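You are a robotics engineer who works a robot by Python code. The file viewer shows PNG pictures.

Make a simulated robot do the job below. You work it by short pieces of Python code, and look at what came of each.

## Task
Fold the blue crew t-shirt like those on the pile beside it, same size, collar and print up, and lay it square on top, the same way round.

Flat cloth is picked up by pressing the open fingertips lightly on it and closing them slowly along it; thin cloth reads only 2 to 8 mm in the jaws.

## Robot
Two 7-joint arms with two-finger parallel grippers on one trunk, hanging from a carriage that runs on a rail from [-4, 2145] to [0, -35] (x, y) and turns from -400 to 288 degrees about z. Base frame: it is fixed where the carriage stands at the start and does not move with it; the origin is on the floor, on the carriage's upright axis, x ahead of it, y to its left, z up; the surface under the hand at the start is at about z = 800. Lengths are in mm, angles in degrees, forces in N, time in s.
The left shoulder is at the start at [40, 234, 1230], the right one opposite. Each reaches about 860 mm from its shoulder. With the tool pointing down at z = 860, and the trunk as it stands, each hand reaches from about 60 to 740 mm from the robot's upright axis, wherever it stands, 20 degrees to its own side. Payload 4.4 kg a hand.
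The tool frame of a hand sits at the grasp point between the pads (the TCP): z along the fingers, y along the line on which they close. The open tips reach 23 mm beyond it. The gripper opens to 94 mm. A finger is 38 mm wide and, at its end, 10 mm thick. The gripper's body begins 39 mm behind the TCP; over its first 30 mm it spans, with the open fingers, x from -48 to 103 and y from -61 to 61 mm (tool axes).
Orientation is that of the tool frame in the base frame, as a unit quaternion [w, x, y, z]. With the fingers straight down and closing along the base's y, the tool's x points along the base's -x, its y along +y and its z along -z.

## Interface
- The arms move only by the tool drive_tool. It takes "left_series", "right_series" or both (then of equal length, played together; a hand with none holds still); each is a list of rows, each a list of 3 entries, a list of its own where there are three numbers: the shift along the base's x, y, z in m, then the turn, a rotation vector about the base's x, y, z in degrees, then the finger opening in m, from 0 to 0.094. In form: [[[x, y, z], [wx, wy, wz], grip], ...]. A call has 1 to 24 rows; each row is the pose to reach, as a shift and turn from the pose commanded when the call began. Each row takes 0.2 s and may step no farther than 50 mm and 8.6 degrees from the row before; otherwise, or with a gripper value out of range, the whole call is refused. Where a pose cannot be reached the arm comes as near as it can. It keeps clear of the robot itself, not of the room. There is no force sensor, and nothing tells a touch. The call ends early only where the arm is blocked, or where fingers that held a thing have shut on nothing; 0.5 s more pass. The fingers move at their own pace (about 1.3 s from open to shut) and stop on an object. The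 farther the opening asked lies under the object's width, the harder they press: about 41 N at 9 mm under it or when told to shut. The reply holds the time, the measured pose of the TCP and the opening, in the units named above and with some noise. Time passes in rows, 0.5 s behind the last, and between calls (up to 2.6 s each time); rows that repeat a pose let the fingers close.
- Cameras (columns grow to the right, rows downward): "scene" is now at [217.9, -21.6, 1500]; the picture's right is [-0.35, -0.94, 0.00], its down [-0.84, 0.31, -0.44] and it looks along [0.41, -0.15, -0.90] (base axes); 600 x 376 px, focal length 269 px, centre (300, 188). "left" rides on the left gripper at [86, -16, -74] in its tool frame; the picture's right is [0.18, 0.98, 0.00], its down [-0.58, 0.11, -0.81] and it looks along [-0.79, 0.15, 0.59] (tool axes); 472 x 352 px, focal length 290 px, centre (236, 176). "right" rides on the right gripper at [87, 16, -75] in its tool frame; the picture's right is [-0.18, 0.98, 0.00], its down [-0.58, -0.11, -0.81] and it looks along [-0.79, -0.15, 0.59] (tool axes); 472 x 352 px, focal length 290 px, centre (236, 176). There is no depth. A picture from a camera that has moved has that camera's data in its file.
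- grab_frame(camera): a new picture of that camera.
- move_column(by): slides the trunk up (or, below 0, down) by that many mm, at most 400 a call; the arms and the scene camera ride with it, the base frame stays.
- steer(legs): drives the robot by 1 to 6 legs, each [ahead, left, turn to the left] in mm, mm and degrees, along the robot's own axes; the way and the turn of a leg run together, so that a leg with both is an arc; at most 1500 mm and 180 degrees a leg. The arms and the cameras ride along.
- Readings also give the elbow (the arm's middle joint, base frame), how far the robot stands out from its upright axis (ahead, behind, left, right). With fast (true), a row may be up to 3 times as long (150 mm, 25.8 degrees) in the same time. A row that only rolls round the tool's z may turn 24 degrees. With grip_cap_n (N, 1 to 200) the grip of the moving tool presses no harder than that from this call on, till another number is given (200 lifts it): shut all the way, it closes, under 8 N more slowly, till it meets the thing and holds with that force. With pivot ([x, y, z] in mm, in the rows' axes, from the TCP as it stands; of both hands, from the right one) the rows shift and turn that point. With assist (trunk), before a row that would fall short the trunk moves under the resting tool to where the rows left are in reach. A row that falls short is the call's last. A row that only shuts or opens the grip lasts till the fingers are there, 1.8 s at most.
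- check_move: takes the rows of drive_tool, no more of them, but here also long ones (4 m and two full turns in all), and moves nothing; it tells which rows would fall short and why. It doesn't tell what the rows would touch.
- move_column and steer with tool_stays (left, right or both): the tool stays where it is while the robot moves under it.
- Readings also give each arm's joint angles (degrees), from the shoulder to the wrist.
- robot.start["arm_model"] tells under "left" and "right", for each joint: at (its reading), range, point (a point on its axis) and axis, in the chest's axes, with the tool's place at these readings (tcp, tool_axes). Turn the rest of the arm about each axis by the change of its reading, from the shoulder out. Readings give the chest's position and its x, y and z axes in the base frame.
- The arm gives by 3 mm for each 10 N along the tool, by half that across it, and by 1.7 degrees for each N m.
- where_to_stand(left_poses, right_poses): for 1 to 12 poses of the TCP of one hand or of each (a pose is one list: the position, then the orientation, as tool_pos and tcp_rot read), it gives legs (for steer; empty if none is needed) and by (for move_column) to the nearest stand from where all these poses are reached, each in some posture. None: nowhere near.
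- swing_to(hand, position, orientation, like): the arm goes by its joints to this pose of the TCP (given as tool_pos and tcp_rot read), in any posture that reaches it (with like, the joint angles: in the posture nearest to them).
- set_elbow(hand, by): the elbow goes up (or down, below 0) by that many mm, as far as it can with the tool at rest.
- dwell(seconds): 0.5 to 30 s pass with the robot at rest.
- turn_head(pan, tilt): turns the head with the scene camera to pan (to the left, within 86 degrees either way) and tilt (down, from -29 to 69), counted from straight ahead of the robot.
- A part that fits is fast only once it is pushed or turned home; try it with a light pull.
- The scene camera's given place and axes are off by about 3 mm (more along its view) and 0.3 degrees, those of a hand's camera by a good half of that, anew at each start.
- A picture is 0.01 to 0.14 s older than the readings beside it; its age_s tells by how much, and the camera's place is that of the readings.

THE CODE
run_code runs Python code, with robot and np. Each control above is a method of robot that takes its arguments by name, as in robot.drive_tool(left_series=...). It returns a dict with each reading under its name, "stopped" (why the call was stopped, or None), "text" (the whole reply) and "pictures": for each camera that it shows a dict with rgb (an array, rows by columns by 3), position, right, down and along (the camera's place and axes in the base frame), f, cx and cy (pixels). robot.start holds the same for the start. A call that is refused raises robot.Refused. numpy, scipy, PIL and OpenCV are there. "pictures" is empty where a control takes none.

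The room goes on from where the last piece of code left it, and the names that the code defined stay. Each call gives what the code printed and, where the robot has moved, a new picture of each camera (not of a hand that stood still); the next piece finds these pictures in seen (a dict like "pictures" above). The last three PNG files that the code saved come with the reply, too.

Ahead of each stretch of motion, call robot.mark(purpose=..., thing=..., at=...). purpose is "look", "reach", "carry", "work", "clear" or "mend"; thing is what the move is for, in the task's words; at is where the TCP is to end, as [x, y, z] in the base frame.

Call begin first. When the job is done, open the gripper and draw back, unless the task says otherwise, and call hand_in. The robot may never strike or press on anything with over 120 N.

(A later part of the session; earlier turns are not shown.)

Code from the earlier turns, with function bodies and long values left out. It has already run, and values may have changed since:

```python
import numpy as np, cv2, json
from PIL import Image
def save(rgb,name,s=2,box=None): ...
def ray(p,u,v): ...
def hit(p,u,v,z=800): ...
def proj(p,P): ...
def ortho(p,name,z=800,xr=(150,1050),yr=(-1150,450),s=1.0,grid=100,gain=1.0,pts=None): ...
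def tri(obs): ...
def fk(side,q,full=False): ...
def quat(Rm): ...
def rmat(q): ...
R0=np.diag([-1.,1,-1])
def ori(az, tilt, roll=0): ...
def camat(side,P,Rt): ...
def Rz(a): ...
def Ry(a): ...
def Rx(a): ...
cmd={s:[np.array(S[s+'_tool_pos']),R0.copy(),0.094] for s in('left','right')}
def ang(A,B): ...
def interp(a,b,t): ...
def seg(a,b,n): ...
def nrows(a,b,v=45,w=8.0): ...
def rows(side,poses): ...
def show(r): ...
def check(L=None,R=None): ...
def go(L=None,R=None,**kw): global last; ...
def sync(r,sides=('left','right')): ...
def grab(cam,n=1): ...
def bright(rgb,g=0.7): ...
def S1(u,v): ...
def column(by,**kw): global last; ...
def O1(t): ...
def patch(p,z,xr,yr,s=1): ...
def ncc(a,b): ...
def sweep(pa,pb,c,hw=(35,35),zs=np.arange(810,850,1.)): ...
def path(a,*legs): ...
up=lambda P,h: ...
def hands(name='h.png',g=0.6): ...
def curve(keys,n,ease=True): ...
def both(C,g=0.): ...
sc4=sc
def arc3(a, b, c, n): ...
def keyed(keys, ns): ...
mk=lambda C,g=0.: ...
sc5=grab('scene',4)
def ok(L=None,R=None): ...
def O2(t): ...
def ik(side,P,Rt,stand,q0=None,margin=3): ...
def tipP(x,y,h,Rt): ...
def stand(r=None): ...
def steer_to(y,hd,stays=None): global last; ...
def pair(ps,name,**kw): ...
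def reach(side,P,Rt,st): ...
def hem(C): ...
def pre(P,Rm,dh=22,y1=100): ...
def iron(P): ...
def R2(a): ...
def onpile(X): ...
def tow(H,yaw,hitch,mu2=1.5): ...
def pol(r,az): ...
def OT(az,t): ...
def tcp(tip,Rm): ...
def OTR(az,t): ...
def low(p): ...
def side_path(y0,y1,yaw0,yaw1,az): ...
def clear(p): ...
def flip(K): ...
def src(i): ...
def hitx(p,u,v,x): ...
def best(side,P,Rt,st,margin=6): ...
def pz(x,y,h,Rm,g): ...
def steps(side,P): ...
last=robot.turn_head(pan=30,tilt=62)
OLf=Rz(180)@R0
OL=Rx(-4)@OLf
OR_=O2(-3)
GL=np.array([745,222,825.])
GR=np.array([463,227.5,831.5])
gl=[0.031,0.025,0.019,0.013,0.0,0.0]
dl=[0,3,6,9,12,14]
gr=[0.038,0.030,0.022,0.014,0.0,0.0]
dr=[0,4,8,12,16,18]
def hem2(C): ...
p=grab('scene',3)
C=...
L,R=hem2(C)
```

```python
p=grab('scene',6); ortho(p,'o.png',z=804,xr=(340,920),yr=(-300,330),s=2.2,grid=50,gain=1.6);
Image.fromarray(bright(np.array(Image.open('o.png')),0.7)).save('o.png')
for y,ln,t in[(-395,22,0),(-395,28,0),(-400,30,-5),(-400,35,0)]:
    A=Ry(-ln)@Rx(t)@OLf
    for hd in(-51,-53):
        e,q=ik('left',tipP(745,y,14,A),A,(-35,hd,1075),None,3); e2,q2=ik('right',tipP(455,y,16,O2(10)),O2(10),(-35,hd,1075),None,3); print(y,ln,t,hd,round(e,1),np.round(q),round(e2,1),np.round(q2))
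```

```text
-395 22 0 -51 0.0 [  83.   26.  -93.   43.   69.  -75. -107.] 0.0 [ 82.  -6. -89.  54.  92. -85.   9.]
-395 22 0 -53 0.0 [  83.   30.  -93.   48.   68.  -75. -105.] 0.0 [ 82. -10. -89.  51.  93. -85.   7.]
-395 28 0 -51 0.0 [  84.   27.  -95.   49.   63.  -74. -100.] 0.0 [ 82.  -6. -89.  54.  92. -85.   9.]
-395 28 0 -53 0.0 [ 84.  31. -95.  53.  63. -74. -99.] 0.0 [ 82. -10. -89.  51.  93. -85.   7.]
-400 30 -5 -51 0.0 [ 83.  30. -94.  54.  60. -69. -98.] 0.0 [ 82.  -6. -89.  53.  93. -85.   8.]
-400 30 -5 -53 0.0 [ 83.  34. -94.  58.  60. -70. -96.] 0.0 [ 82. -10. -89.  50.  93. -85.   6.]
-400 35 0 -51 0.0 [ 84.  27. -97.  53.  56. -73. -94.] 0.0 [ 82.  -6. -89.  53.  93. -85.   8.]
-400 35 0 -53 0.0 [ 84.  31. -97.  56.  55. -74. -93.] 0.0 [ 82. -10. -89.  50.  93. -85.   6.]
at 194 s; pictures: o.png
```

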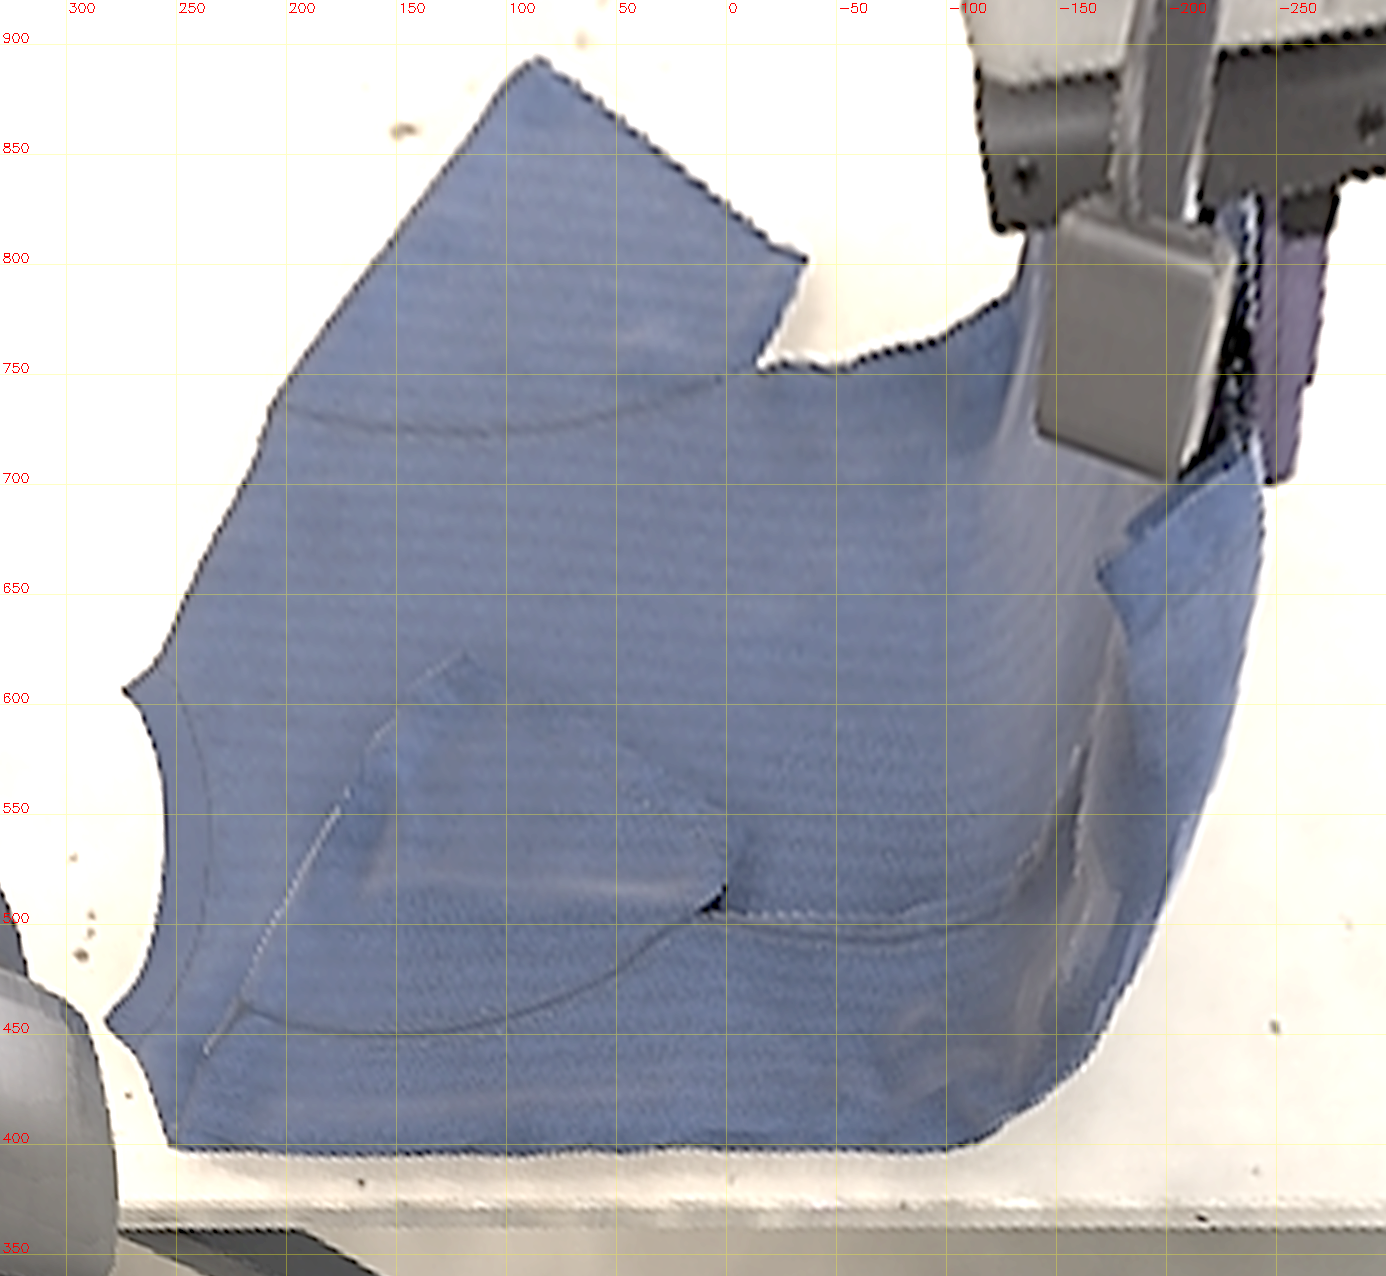

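```python
steer_to(-35,-52)
def tipof(s): return cmd[s][0]+23*cmd[s][1][:,2]
print(tipof('left'),tipof('right'))
tl,tr=tipof('left'),tipof('right')
ns=[2,3,3,2,2]
CL=keyed([(tl[0],tl[1],tl[2]-802,-7,19),(742,-292,212,-5,22),(746,-345,140,-2,25),(748,-385,62,0,28),(749,-403,22,0,29),(749,-414,12,0,29)],ns)
CR=keyed([(tr[0],tr[1],tr[2]-802,-7),(457,-290,214,-2),(459,-343,142,6),(461,-383,66,13),(462,-401,26,17),(462,-412,16,18)],ns)
L=[];R=[]
for (x,y,h,t,ln),(x2,y2,h2,t2) in zip(CL,CR):
    A=Ry(-ln)@Rx(t)@OLf; L.append([tipP(x,y,h,A),A,0.]); R.append([tipP(x2,y2,h2,O2(t2)),O2(t2),0.])
print(steps('left',L),steps('right',R)); ok(L,R)
go(L,R)
a,b=hands(); p=grab('scene',4); save(bright(p['rgb'],0.55),'s.png',3); ortho(p,'o.png',z=804,xr=(340,920),yr=(-480,330),s=2,grid=50,gain=1.6);
```

```text
left [728.9, -234.6, 1080.5] err [ 0.2 -0.1  0.1] rot err 0.1 grip 3.8 q [103.8, 55.8, -85.4, 80.3, 78.9, -95.1, -108.2] elb [580.0, 82.0, 1134.0]
right [455.9, -228.4, 1084.8] err [ 0.  -0.2 -0.1] rot err 0.2 grip 7.0 q [108.2, -22.1, -81.8, 59.3, 97.9, -103.5, 32.0] elb [169.0, -352.0, 1185.0]
t 195.7 stopped None base [-0.6, -32.6, -52.0] chest [-0.1, -30.4, 1075.5]
stand [-1.0000e-01 -3.0400e+01 -5.1900e+01  1.0755e+03]
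[ 736.12873958 -237.57074387 1058.86854131] [ 455.77631812 -231.29090869 1061.98274009]
(np.float64(37.6), np.float64(2.8)) (np.float64(40.3), np.float64(3.0))
every row is in reach
left [738.1, -414.8, 836.4] err [ 0.3 -0.8  2.3] rot err 0.4 grip 4.0 q [82.9, 23.4, -94.0, 41.6, 62.3, -72.0, -102.9] elb [521.0, -122.0, 1031.0]
right [462.3, -418.4, 840.5] err [0.3 0.7 0.6] rot err 0.3 grip 6.9 q [80.3, -10.2, -85.6, 40.3, 97.2, -87.2, -2.6] elb [138.0, -430.0, 1019.0]
t 199.4 stopped None base [-0.6, -32.8, -52.0] chest [0.4, -31.6, 1077.4]
at 199 s; pictures: scene, right, left, h.png, s.png, o.png
```

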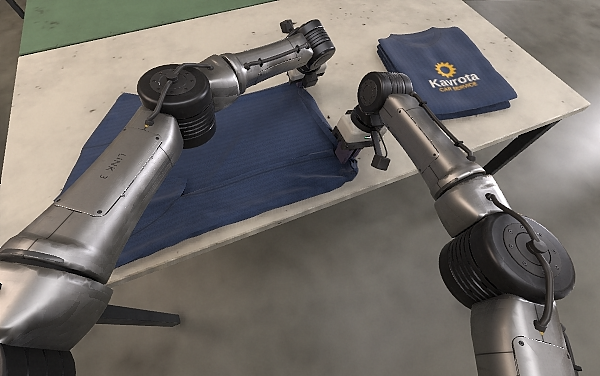

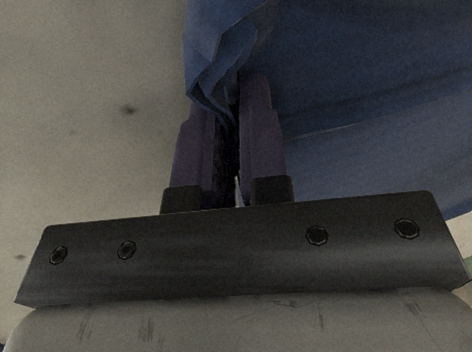

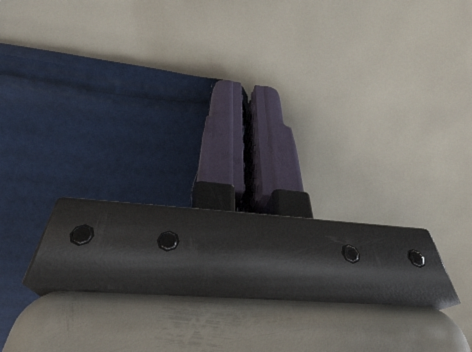

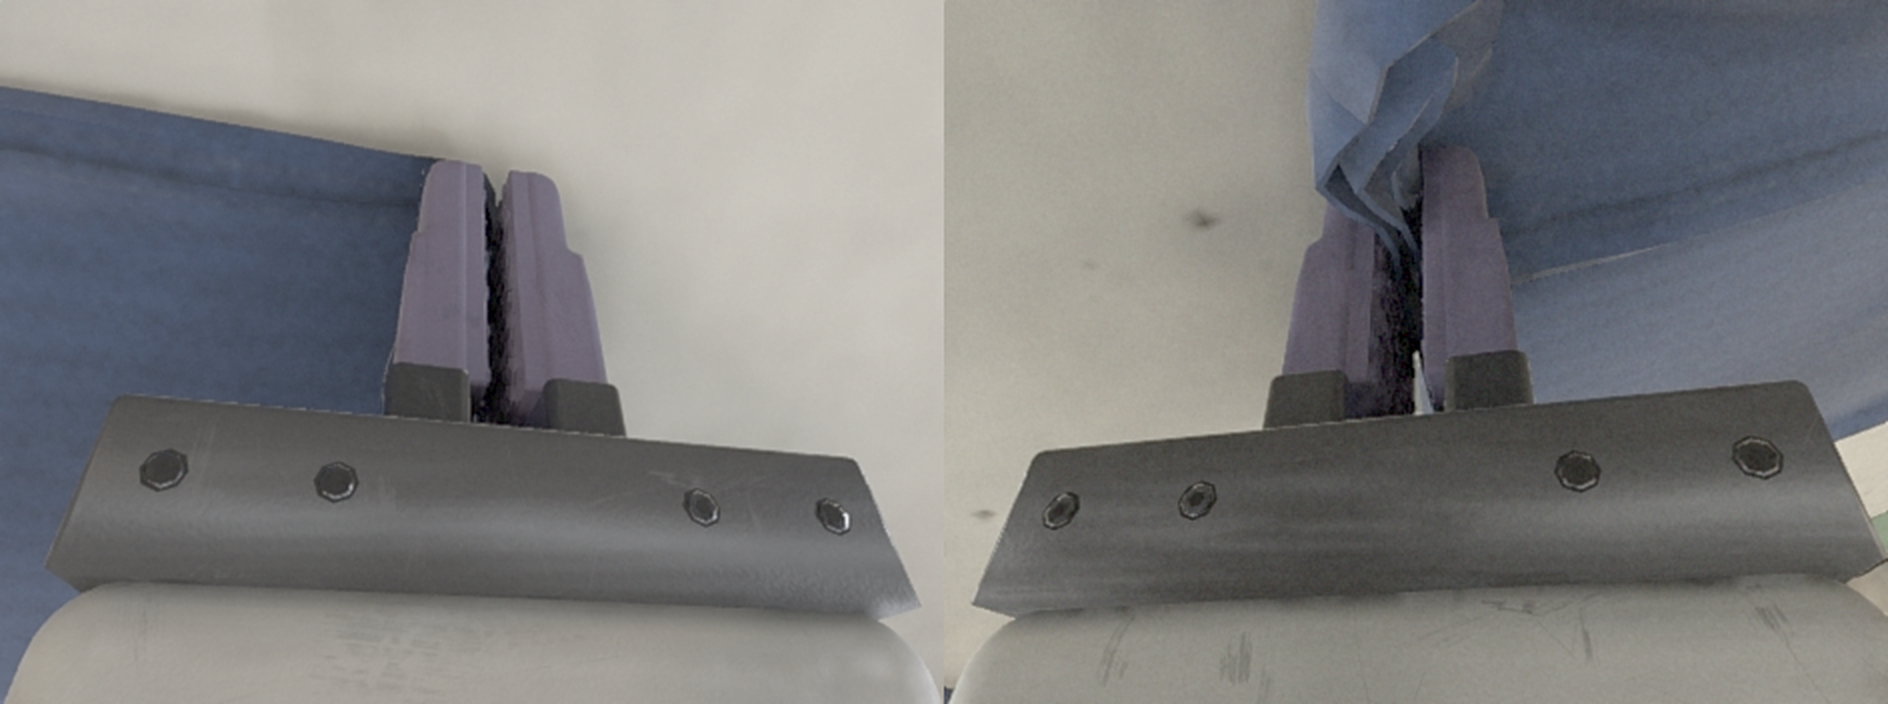

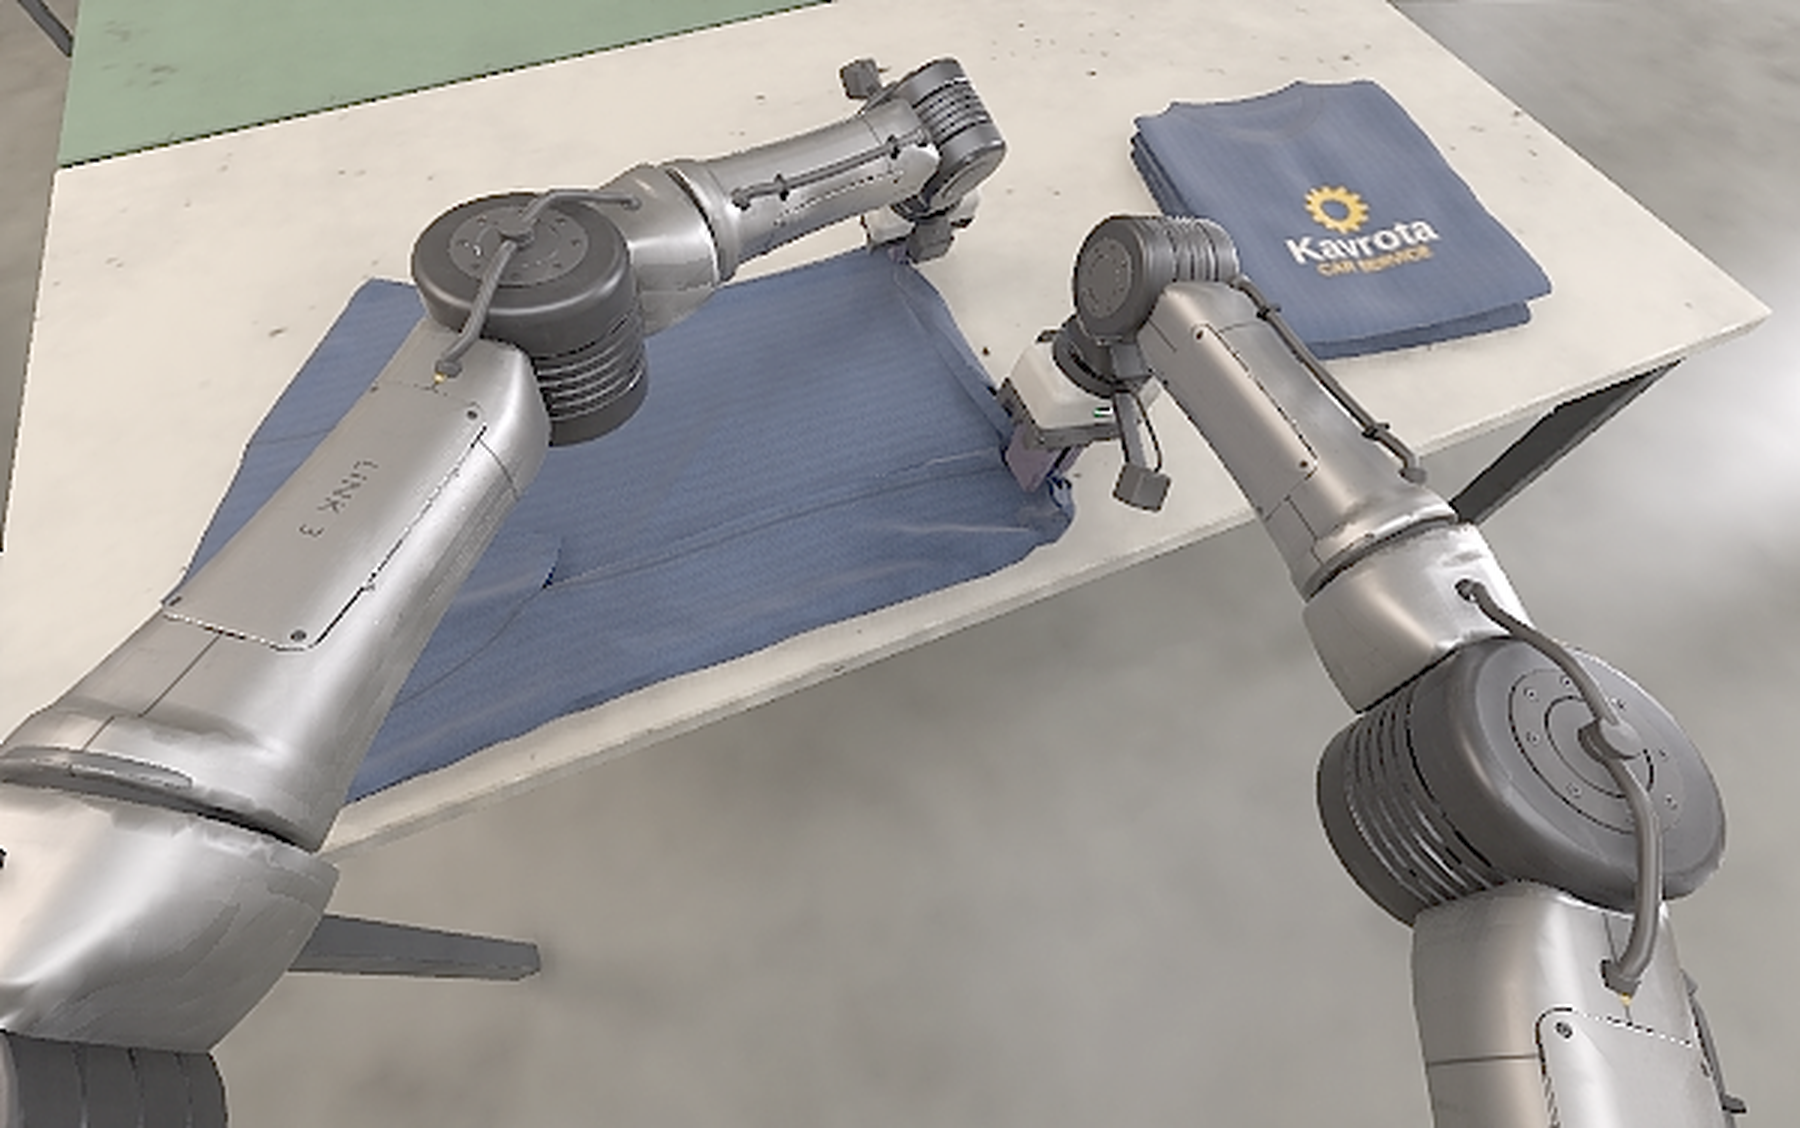

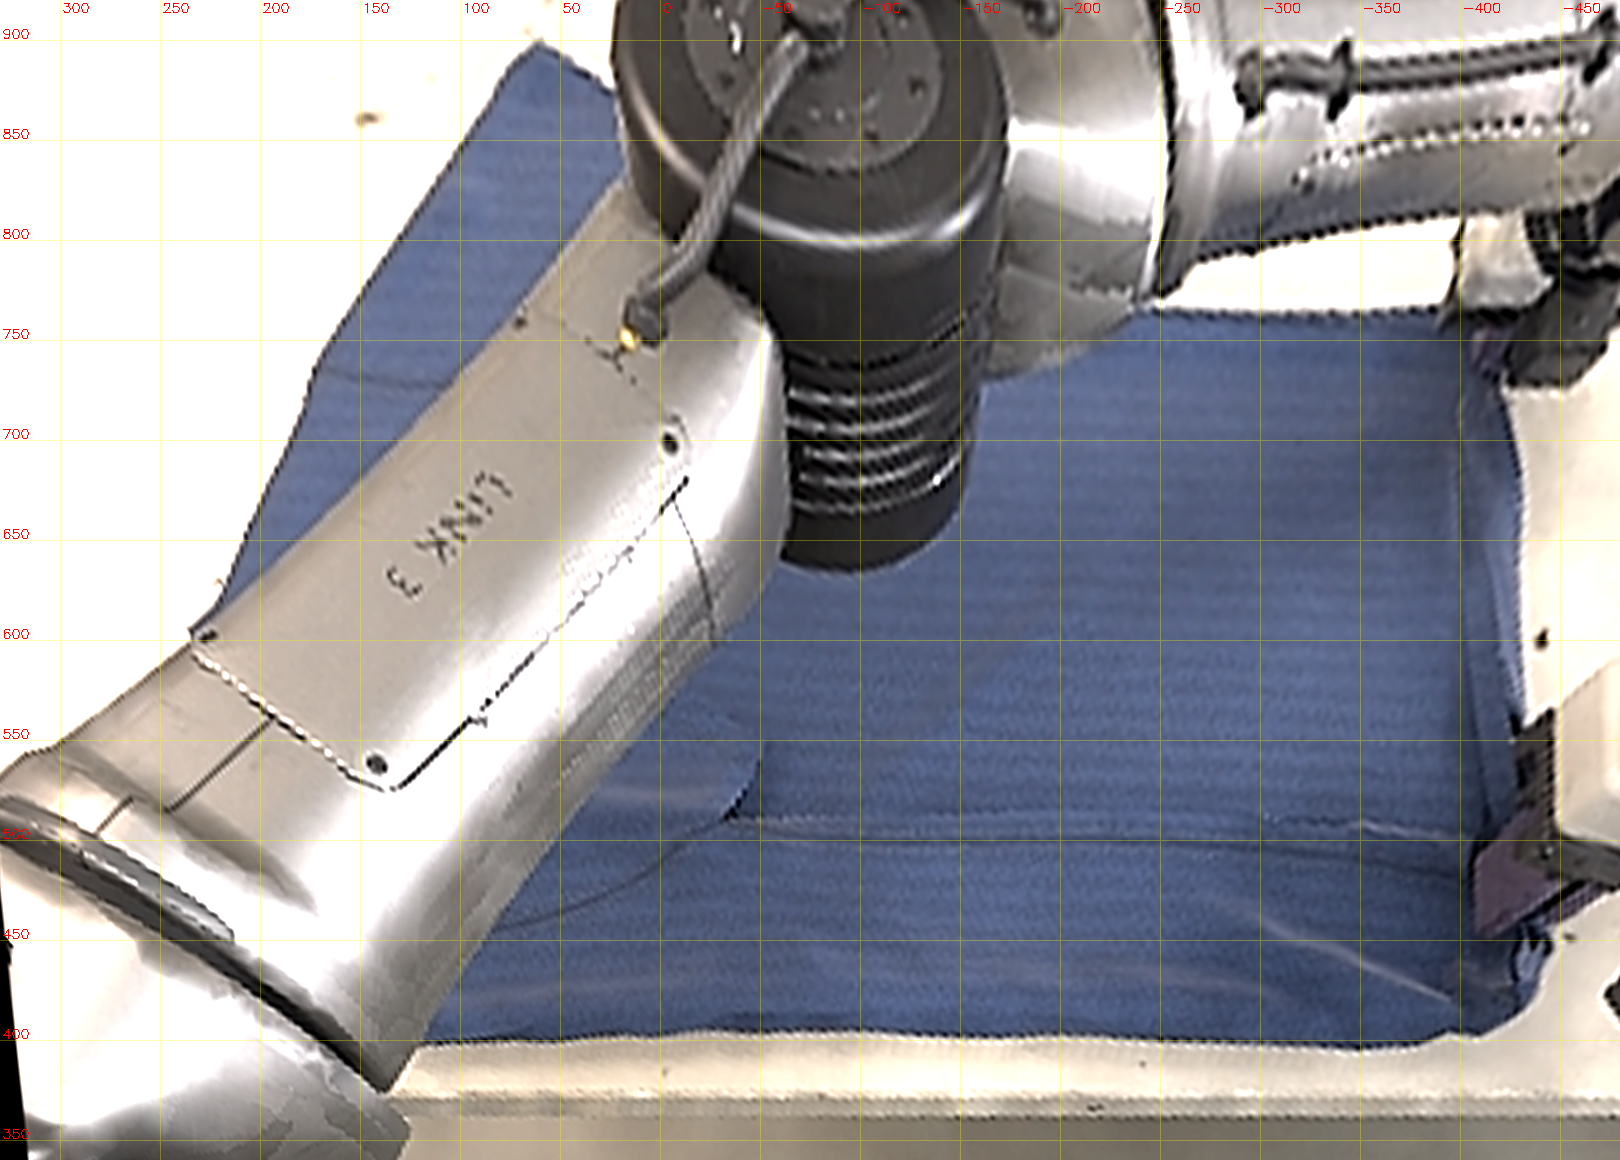

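```python
AL=cmd['left'][1]; AR=cmd['right'][1]
L=[[tipP(749,-414,12,AL),AL,0.0],[tipP(749,-416,12,AL),AL,0.02],[tipP(747,-430,14,AL),AL,0.02],[tipP(742,-442,24,AL),AL,0.02],[tipP(738,-440,55,AL),AL,0.03]]
R=[[tipP(462,-412,16,AR),AR,0.0],[tipP(462,-414,16,AR),AR,0.022],[tipP(461,-430,16,AR),AR,0.022],[tipP(458,-446,24,AR),AR,0.022],[tipP(455,-452,55,AR),AR,0.03]]
Lh=[np.array([850,55,900.]),O1(0),0.05]
Rh=[np.array([455,-480,950.]),R0,0.045]
n=15
L+=arc3(L[-1],[770,-330,975],Lh,n); R+=seg(R[-1],Rh,n)
print(steps('left',L),steps('right',R)); check(L,R)
```

```text
(np.float64(52.0), np.float64(6.2)) (np.float64(31.7), np.float64(1.2))
every row is in reach
at 199 s; pictures: scene
```

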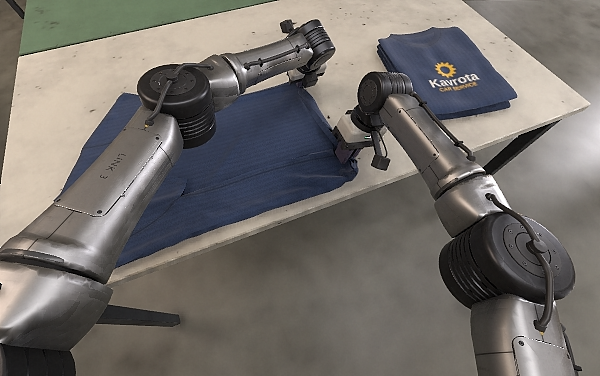

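```python
L=L[:5]; R=R[:5]; n=15
Lh=[np.array([830,55,905.]),O1(0),0.05]
L+=arc3(L[-1],[765,-215,985],Lh,n); R+=seg(R[-1],Rh,n)
print(steps('left',L),steps('right',R)); ok(L,R)
robot.mark(purpose='mend',thing='blue crew t-shirt',at=[865,55,823])
go(L,R)
a,b=hands(); p=grab('scene',6); ortho(p,'o.png',z=804,xr=(340,920),yr=(-500,330),s=2.2,grid=50,gain=1.5);
Image.fromarray(bright(np.array(Image.open('o.png')),0.75)).save('o.png')
```

```text
(np.float64(38.1), np.float64(6.2)) (np.float64(31.7), np.float64(1.2))
every row is in reach
left [829.9, 55.2, 904.9] err [-0.1  0.2 -0.1] rot err 0.1 grip 49.0 q [82.2, 80.1, -81.7, 66.2, 88.5, -90.0, -51.9] elb [554.0, 231.0, 1067.0]
right [454.4, -479.6, 950.4] err [-0.6  0.4  0.4] rot err 0.2 grip 45.0 q [93.4, -7.6, -89.7, 43.9, 92.7, -92.3, -0.4] elb [129.0, -446.9, 1098.0]
t 205.1 stopped None base [-0.6, -32.8, -52.0] chest [0.0, -31.5, 1075.6]
at 205 s; pictures: scene, right, left, h.png, o.png
```

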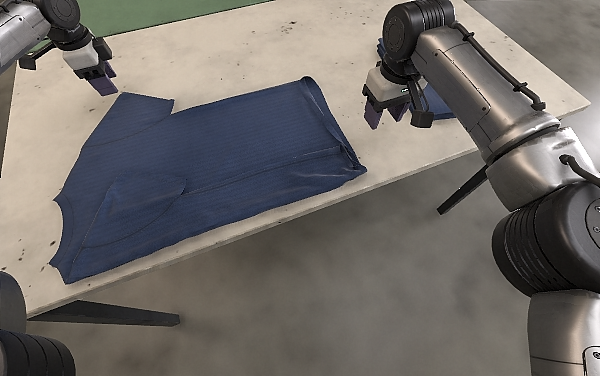

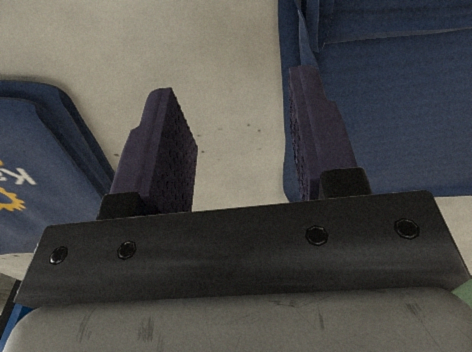

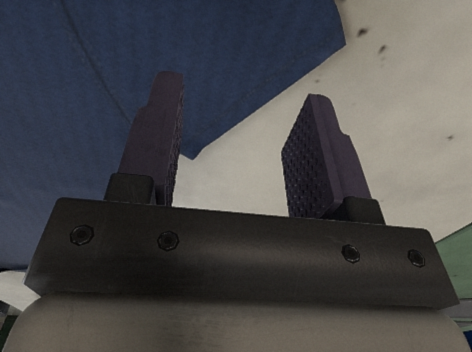

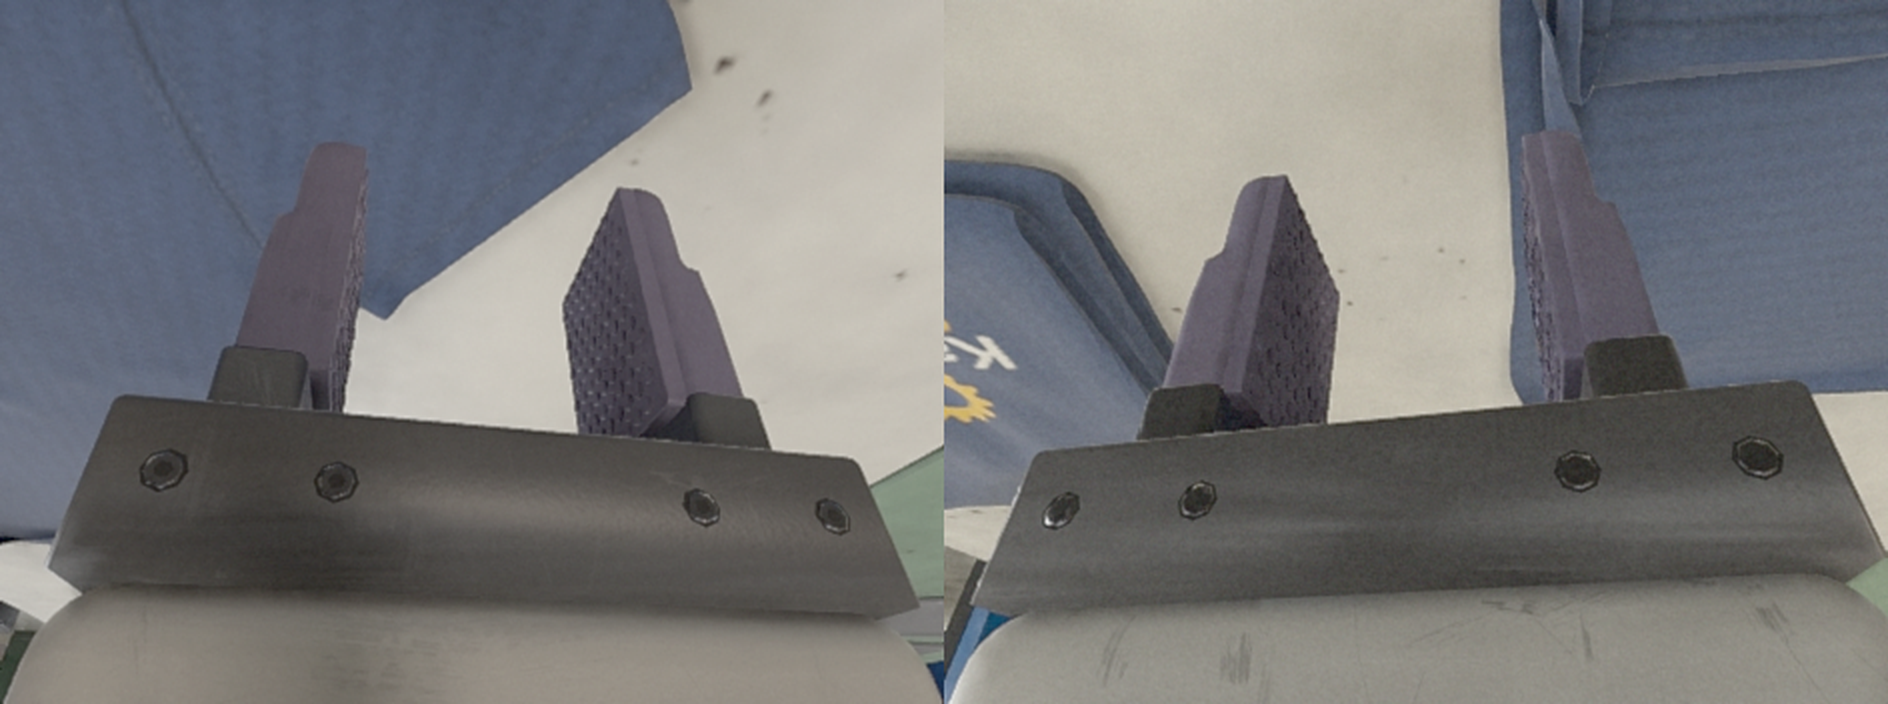

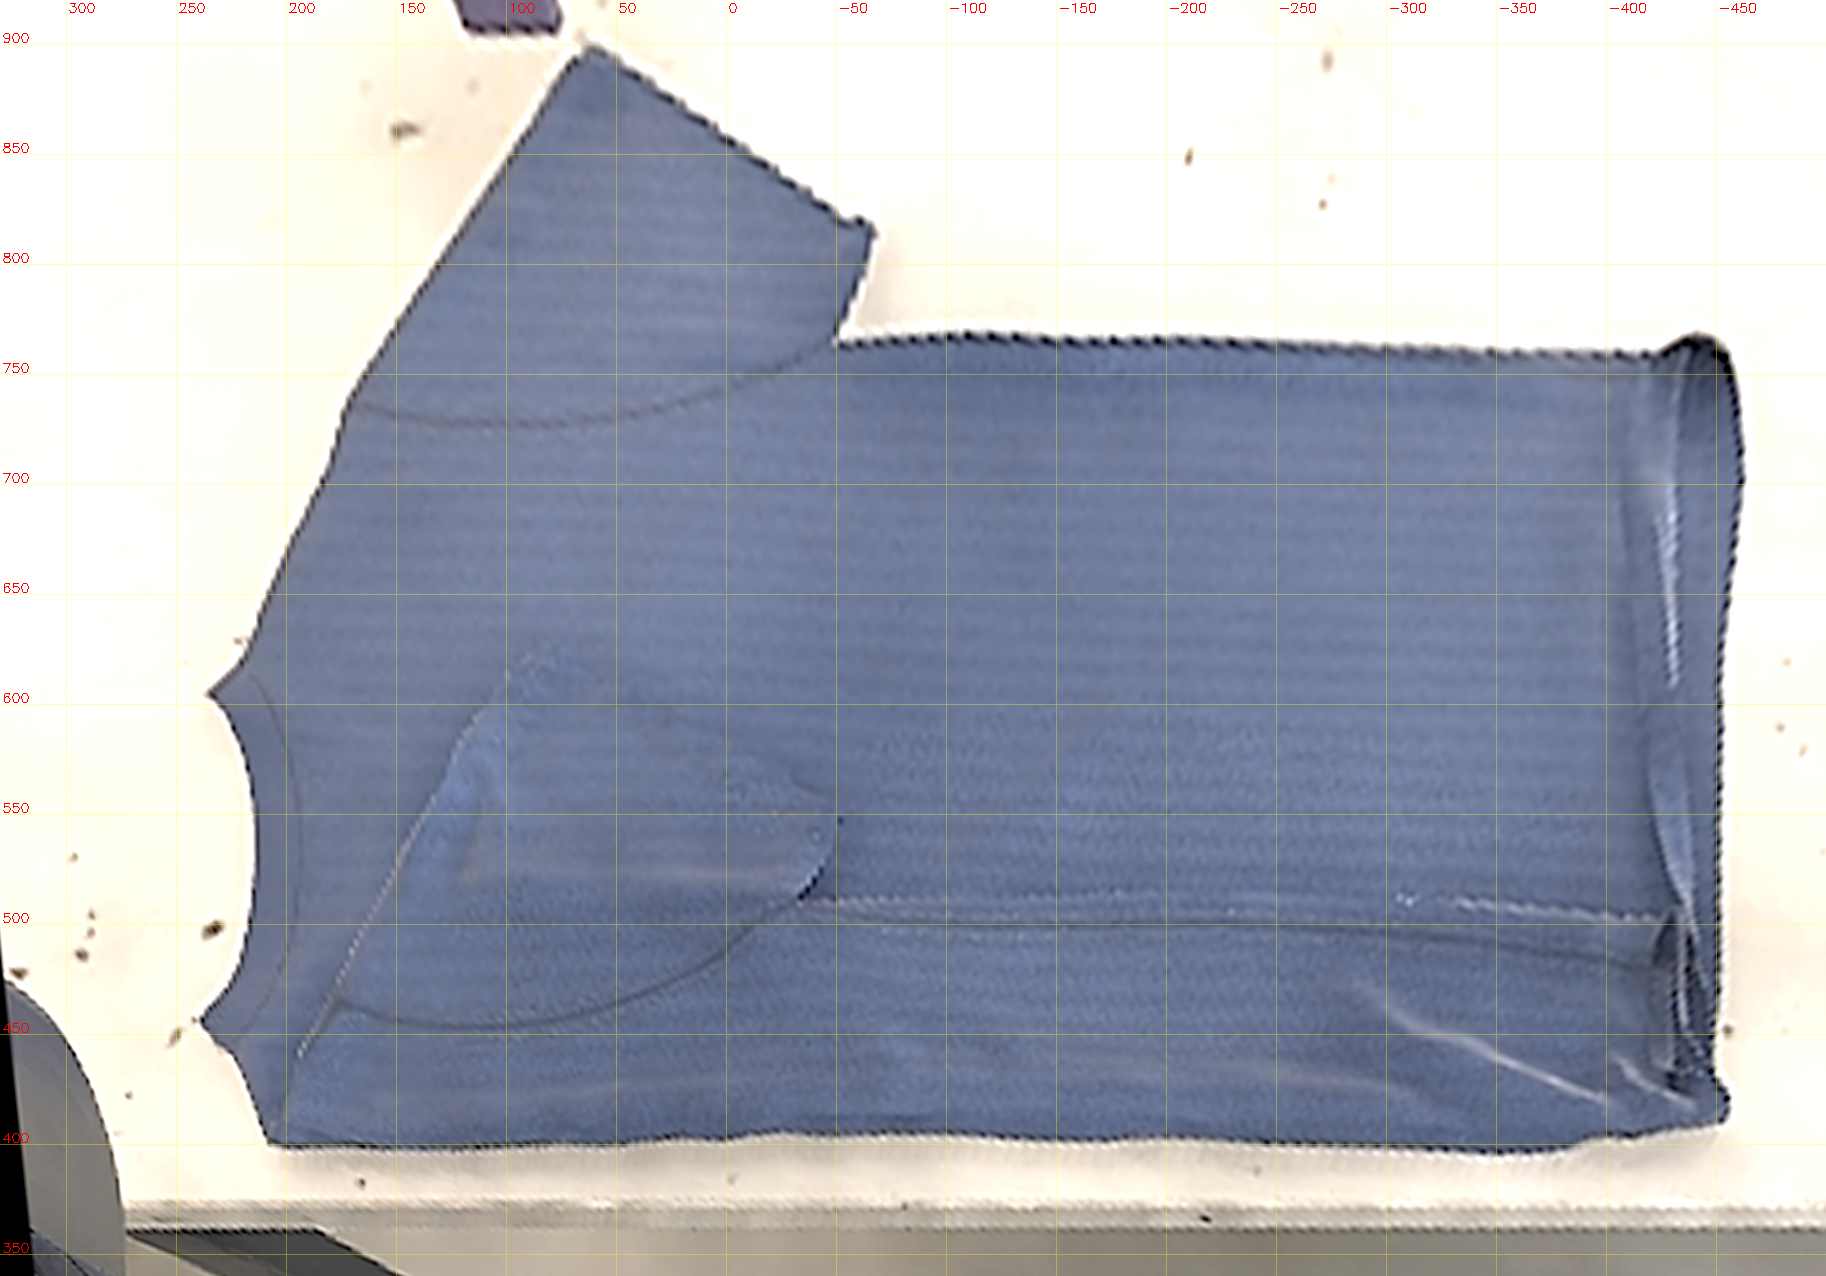

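```python
sc12=p
save(bright(p['rgb'],0.5),'s.png',10,box=(280,65,390,195))
b=grab('right',8); save(bright(b['rgb'],0.5),'r.png',5,box=(250,0,472,215))
pair([sc4,sc5,p],'o.png',z=804,xr=(380,920),yr=(-500,-150),s=1.8,grid=50,gain=1.9)
```

```text
at 205 s; pictures: s.png, r.png, o.png
```

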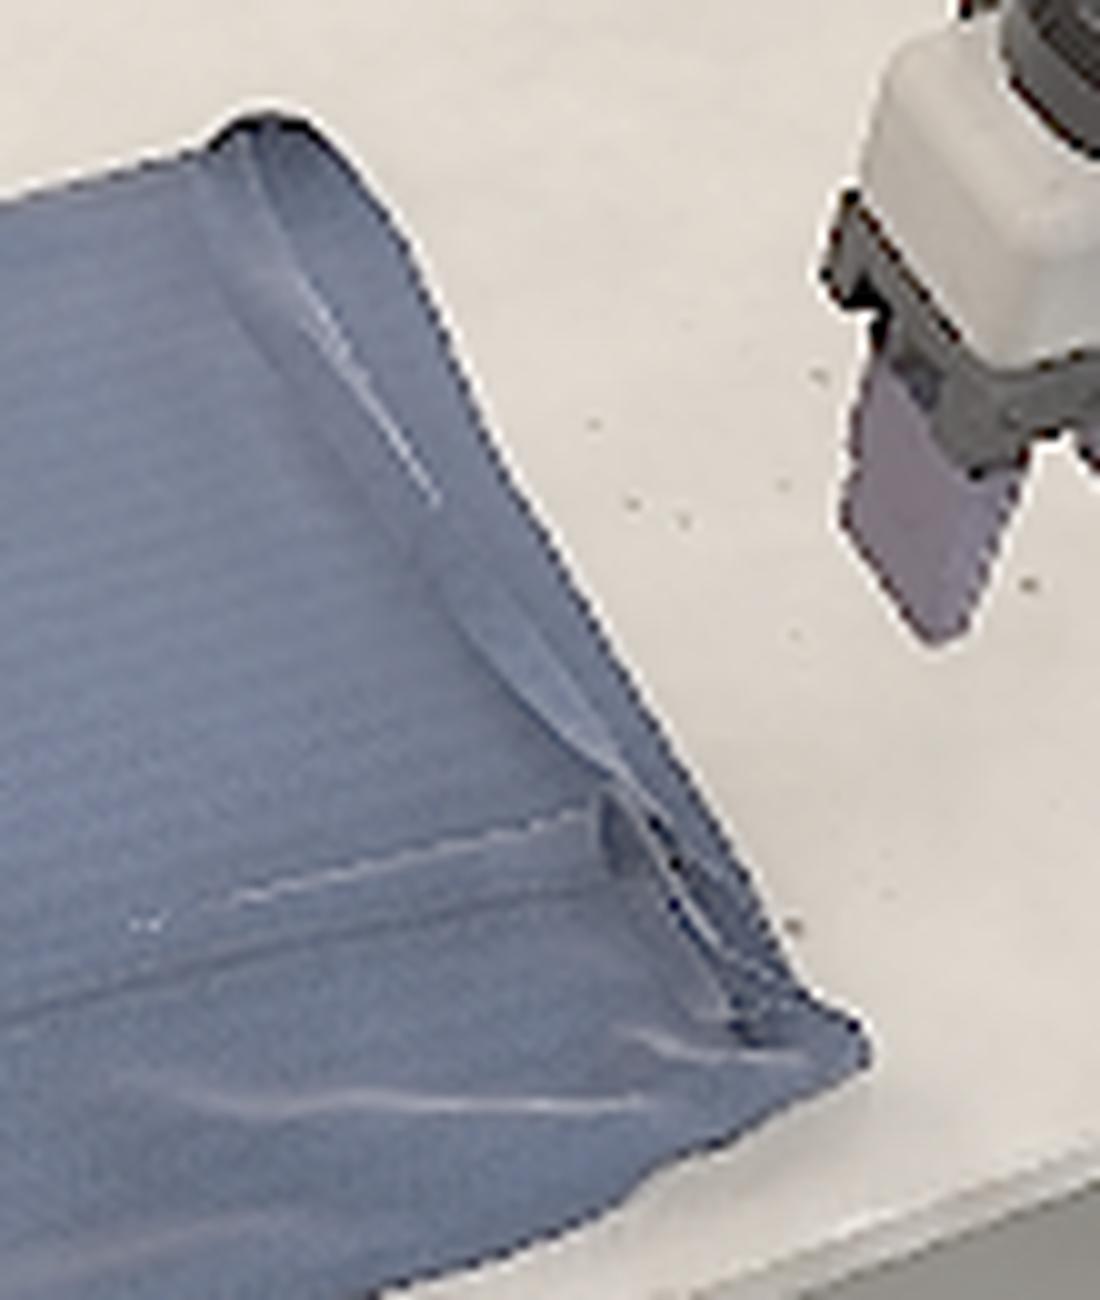

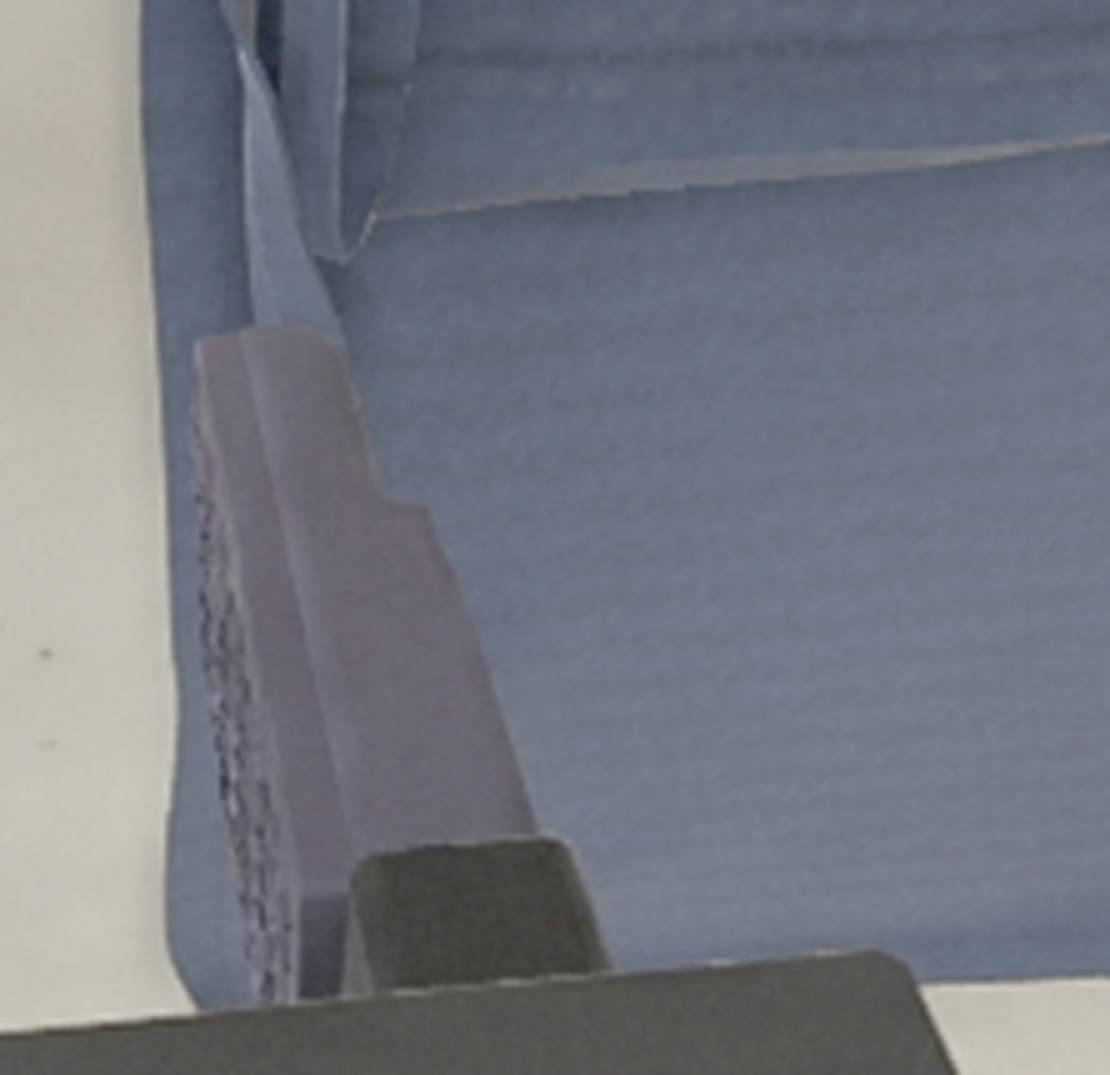

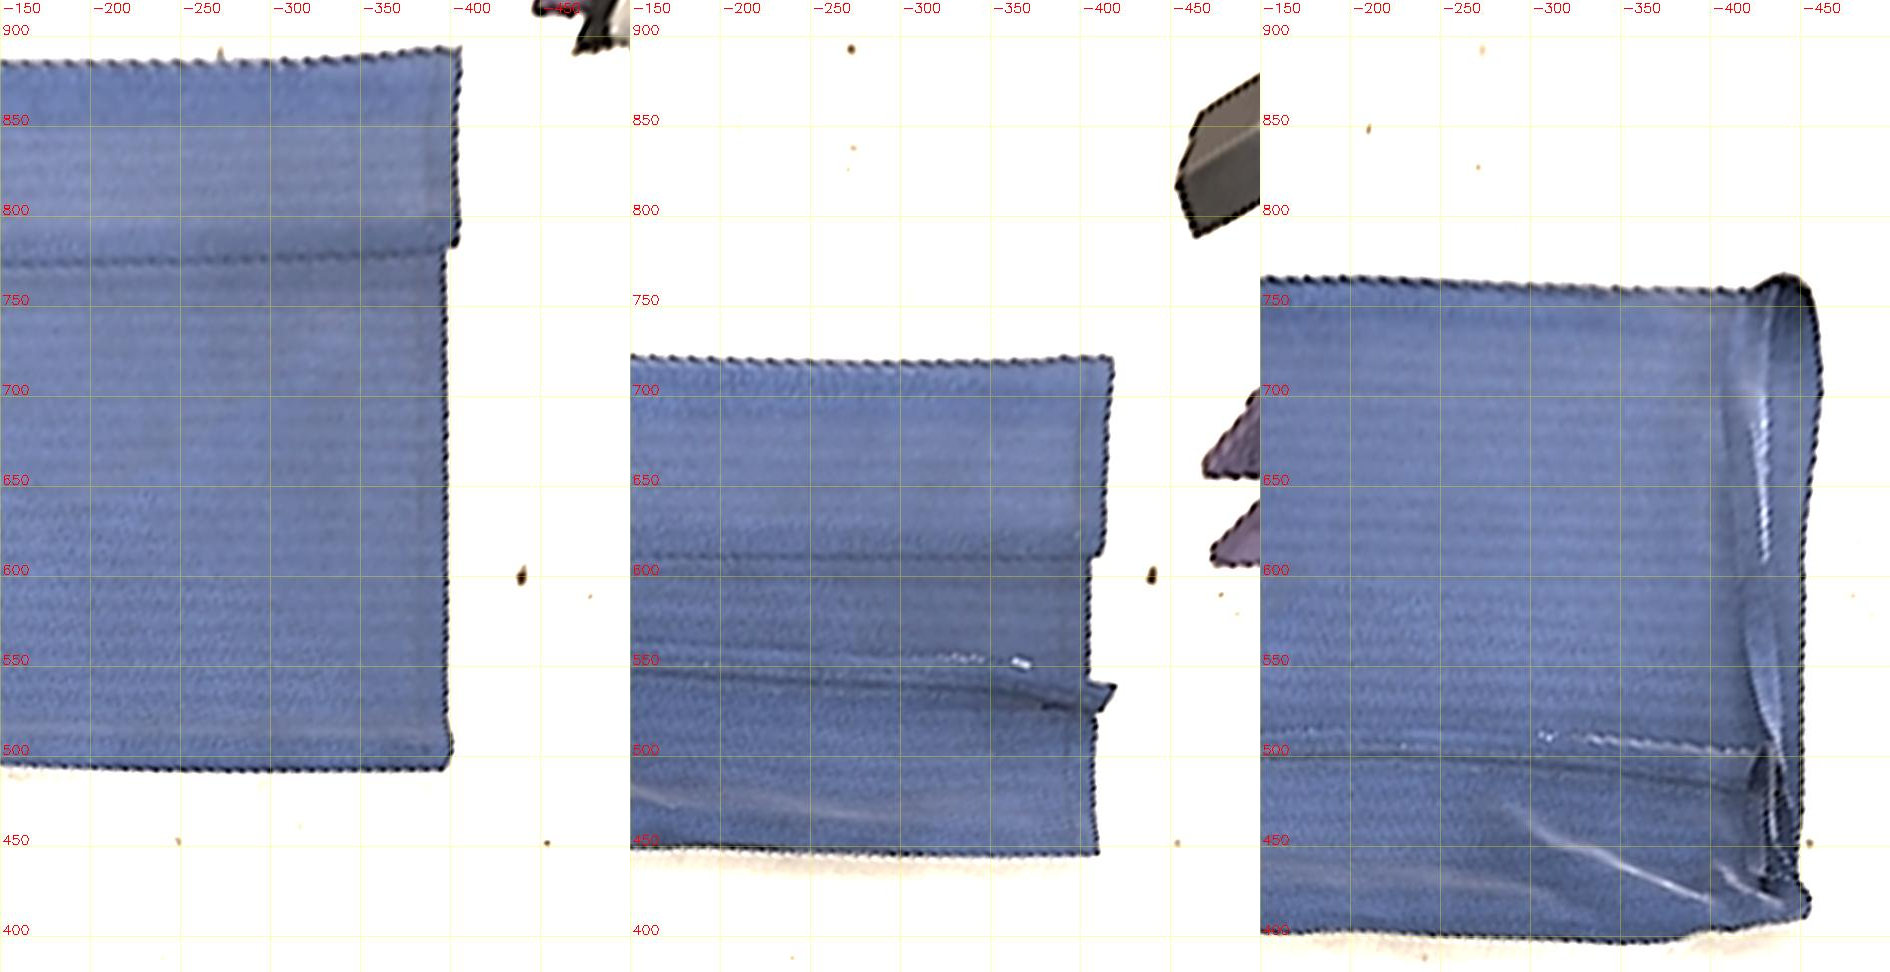

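```python
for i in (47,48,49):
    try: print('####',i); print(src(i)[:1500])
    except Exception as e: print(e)
ortho(b,'o.png',z=812,xr=(440,800),yr=(-500,-380),s=4,grid=20,gain=2.2);
```

```text
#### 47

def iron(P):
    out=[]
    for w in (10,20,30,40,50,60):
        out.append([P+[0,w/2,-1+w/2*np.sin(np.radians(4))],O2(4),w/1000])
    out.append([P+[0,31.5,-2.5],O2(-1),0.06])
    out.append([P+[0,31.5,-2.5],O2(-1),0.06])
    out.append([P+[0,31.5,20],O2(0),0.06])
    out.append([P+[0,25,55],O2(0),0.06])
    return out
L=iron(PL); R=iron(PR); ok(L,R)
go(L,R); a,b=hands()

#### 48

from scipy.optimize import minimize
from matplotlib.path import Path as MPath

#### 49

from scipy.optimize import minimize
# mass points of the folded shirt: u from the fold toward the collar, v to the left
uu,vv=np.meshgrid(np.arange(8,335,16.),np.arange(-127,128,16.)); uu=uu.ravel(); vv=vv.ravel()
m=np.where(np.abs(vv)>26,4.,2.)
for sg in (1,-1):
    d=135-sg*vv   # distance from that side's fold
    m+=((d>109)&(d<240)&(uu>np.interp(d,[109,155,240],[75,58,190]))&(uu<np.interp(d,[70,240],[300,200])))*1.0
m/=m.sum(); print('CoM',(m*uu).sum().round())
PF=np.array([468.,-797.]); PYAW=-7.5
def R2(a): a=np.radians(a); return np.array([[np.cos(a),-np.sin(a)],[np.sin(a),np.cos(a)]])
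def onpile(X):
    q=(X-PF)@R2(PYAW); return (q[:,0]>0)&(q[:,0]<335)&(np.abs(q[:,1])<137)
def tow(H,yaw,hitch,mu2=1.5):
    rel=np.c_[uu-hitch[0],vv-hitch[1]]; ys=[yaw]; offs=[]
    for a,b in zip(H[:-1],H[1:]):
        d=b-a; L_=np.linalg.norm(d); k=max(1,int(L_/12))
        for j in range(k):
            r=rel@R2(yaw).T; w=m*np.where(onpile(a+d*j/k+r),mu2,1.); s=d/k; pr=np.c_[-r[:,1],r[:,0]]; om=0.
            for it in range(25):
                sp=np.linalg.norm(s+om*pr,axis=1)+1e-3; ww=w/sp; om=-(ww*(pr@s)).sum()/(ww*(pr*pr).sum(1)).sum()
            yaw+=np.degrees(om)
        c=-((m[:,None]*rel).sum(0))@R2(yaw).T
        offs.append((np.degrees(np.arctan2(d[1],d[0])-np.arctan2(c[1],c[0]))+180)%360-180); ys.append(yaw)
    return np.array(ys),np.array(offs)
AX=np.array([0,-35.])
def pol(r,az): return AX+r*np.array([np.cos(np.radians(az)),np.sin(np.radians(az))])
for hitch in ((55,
at 205 s; pictures: o.png
```

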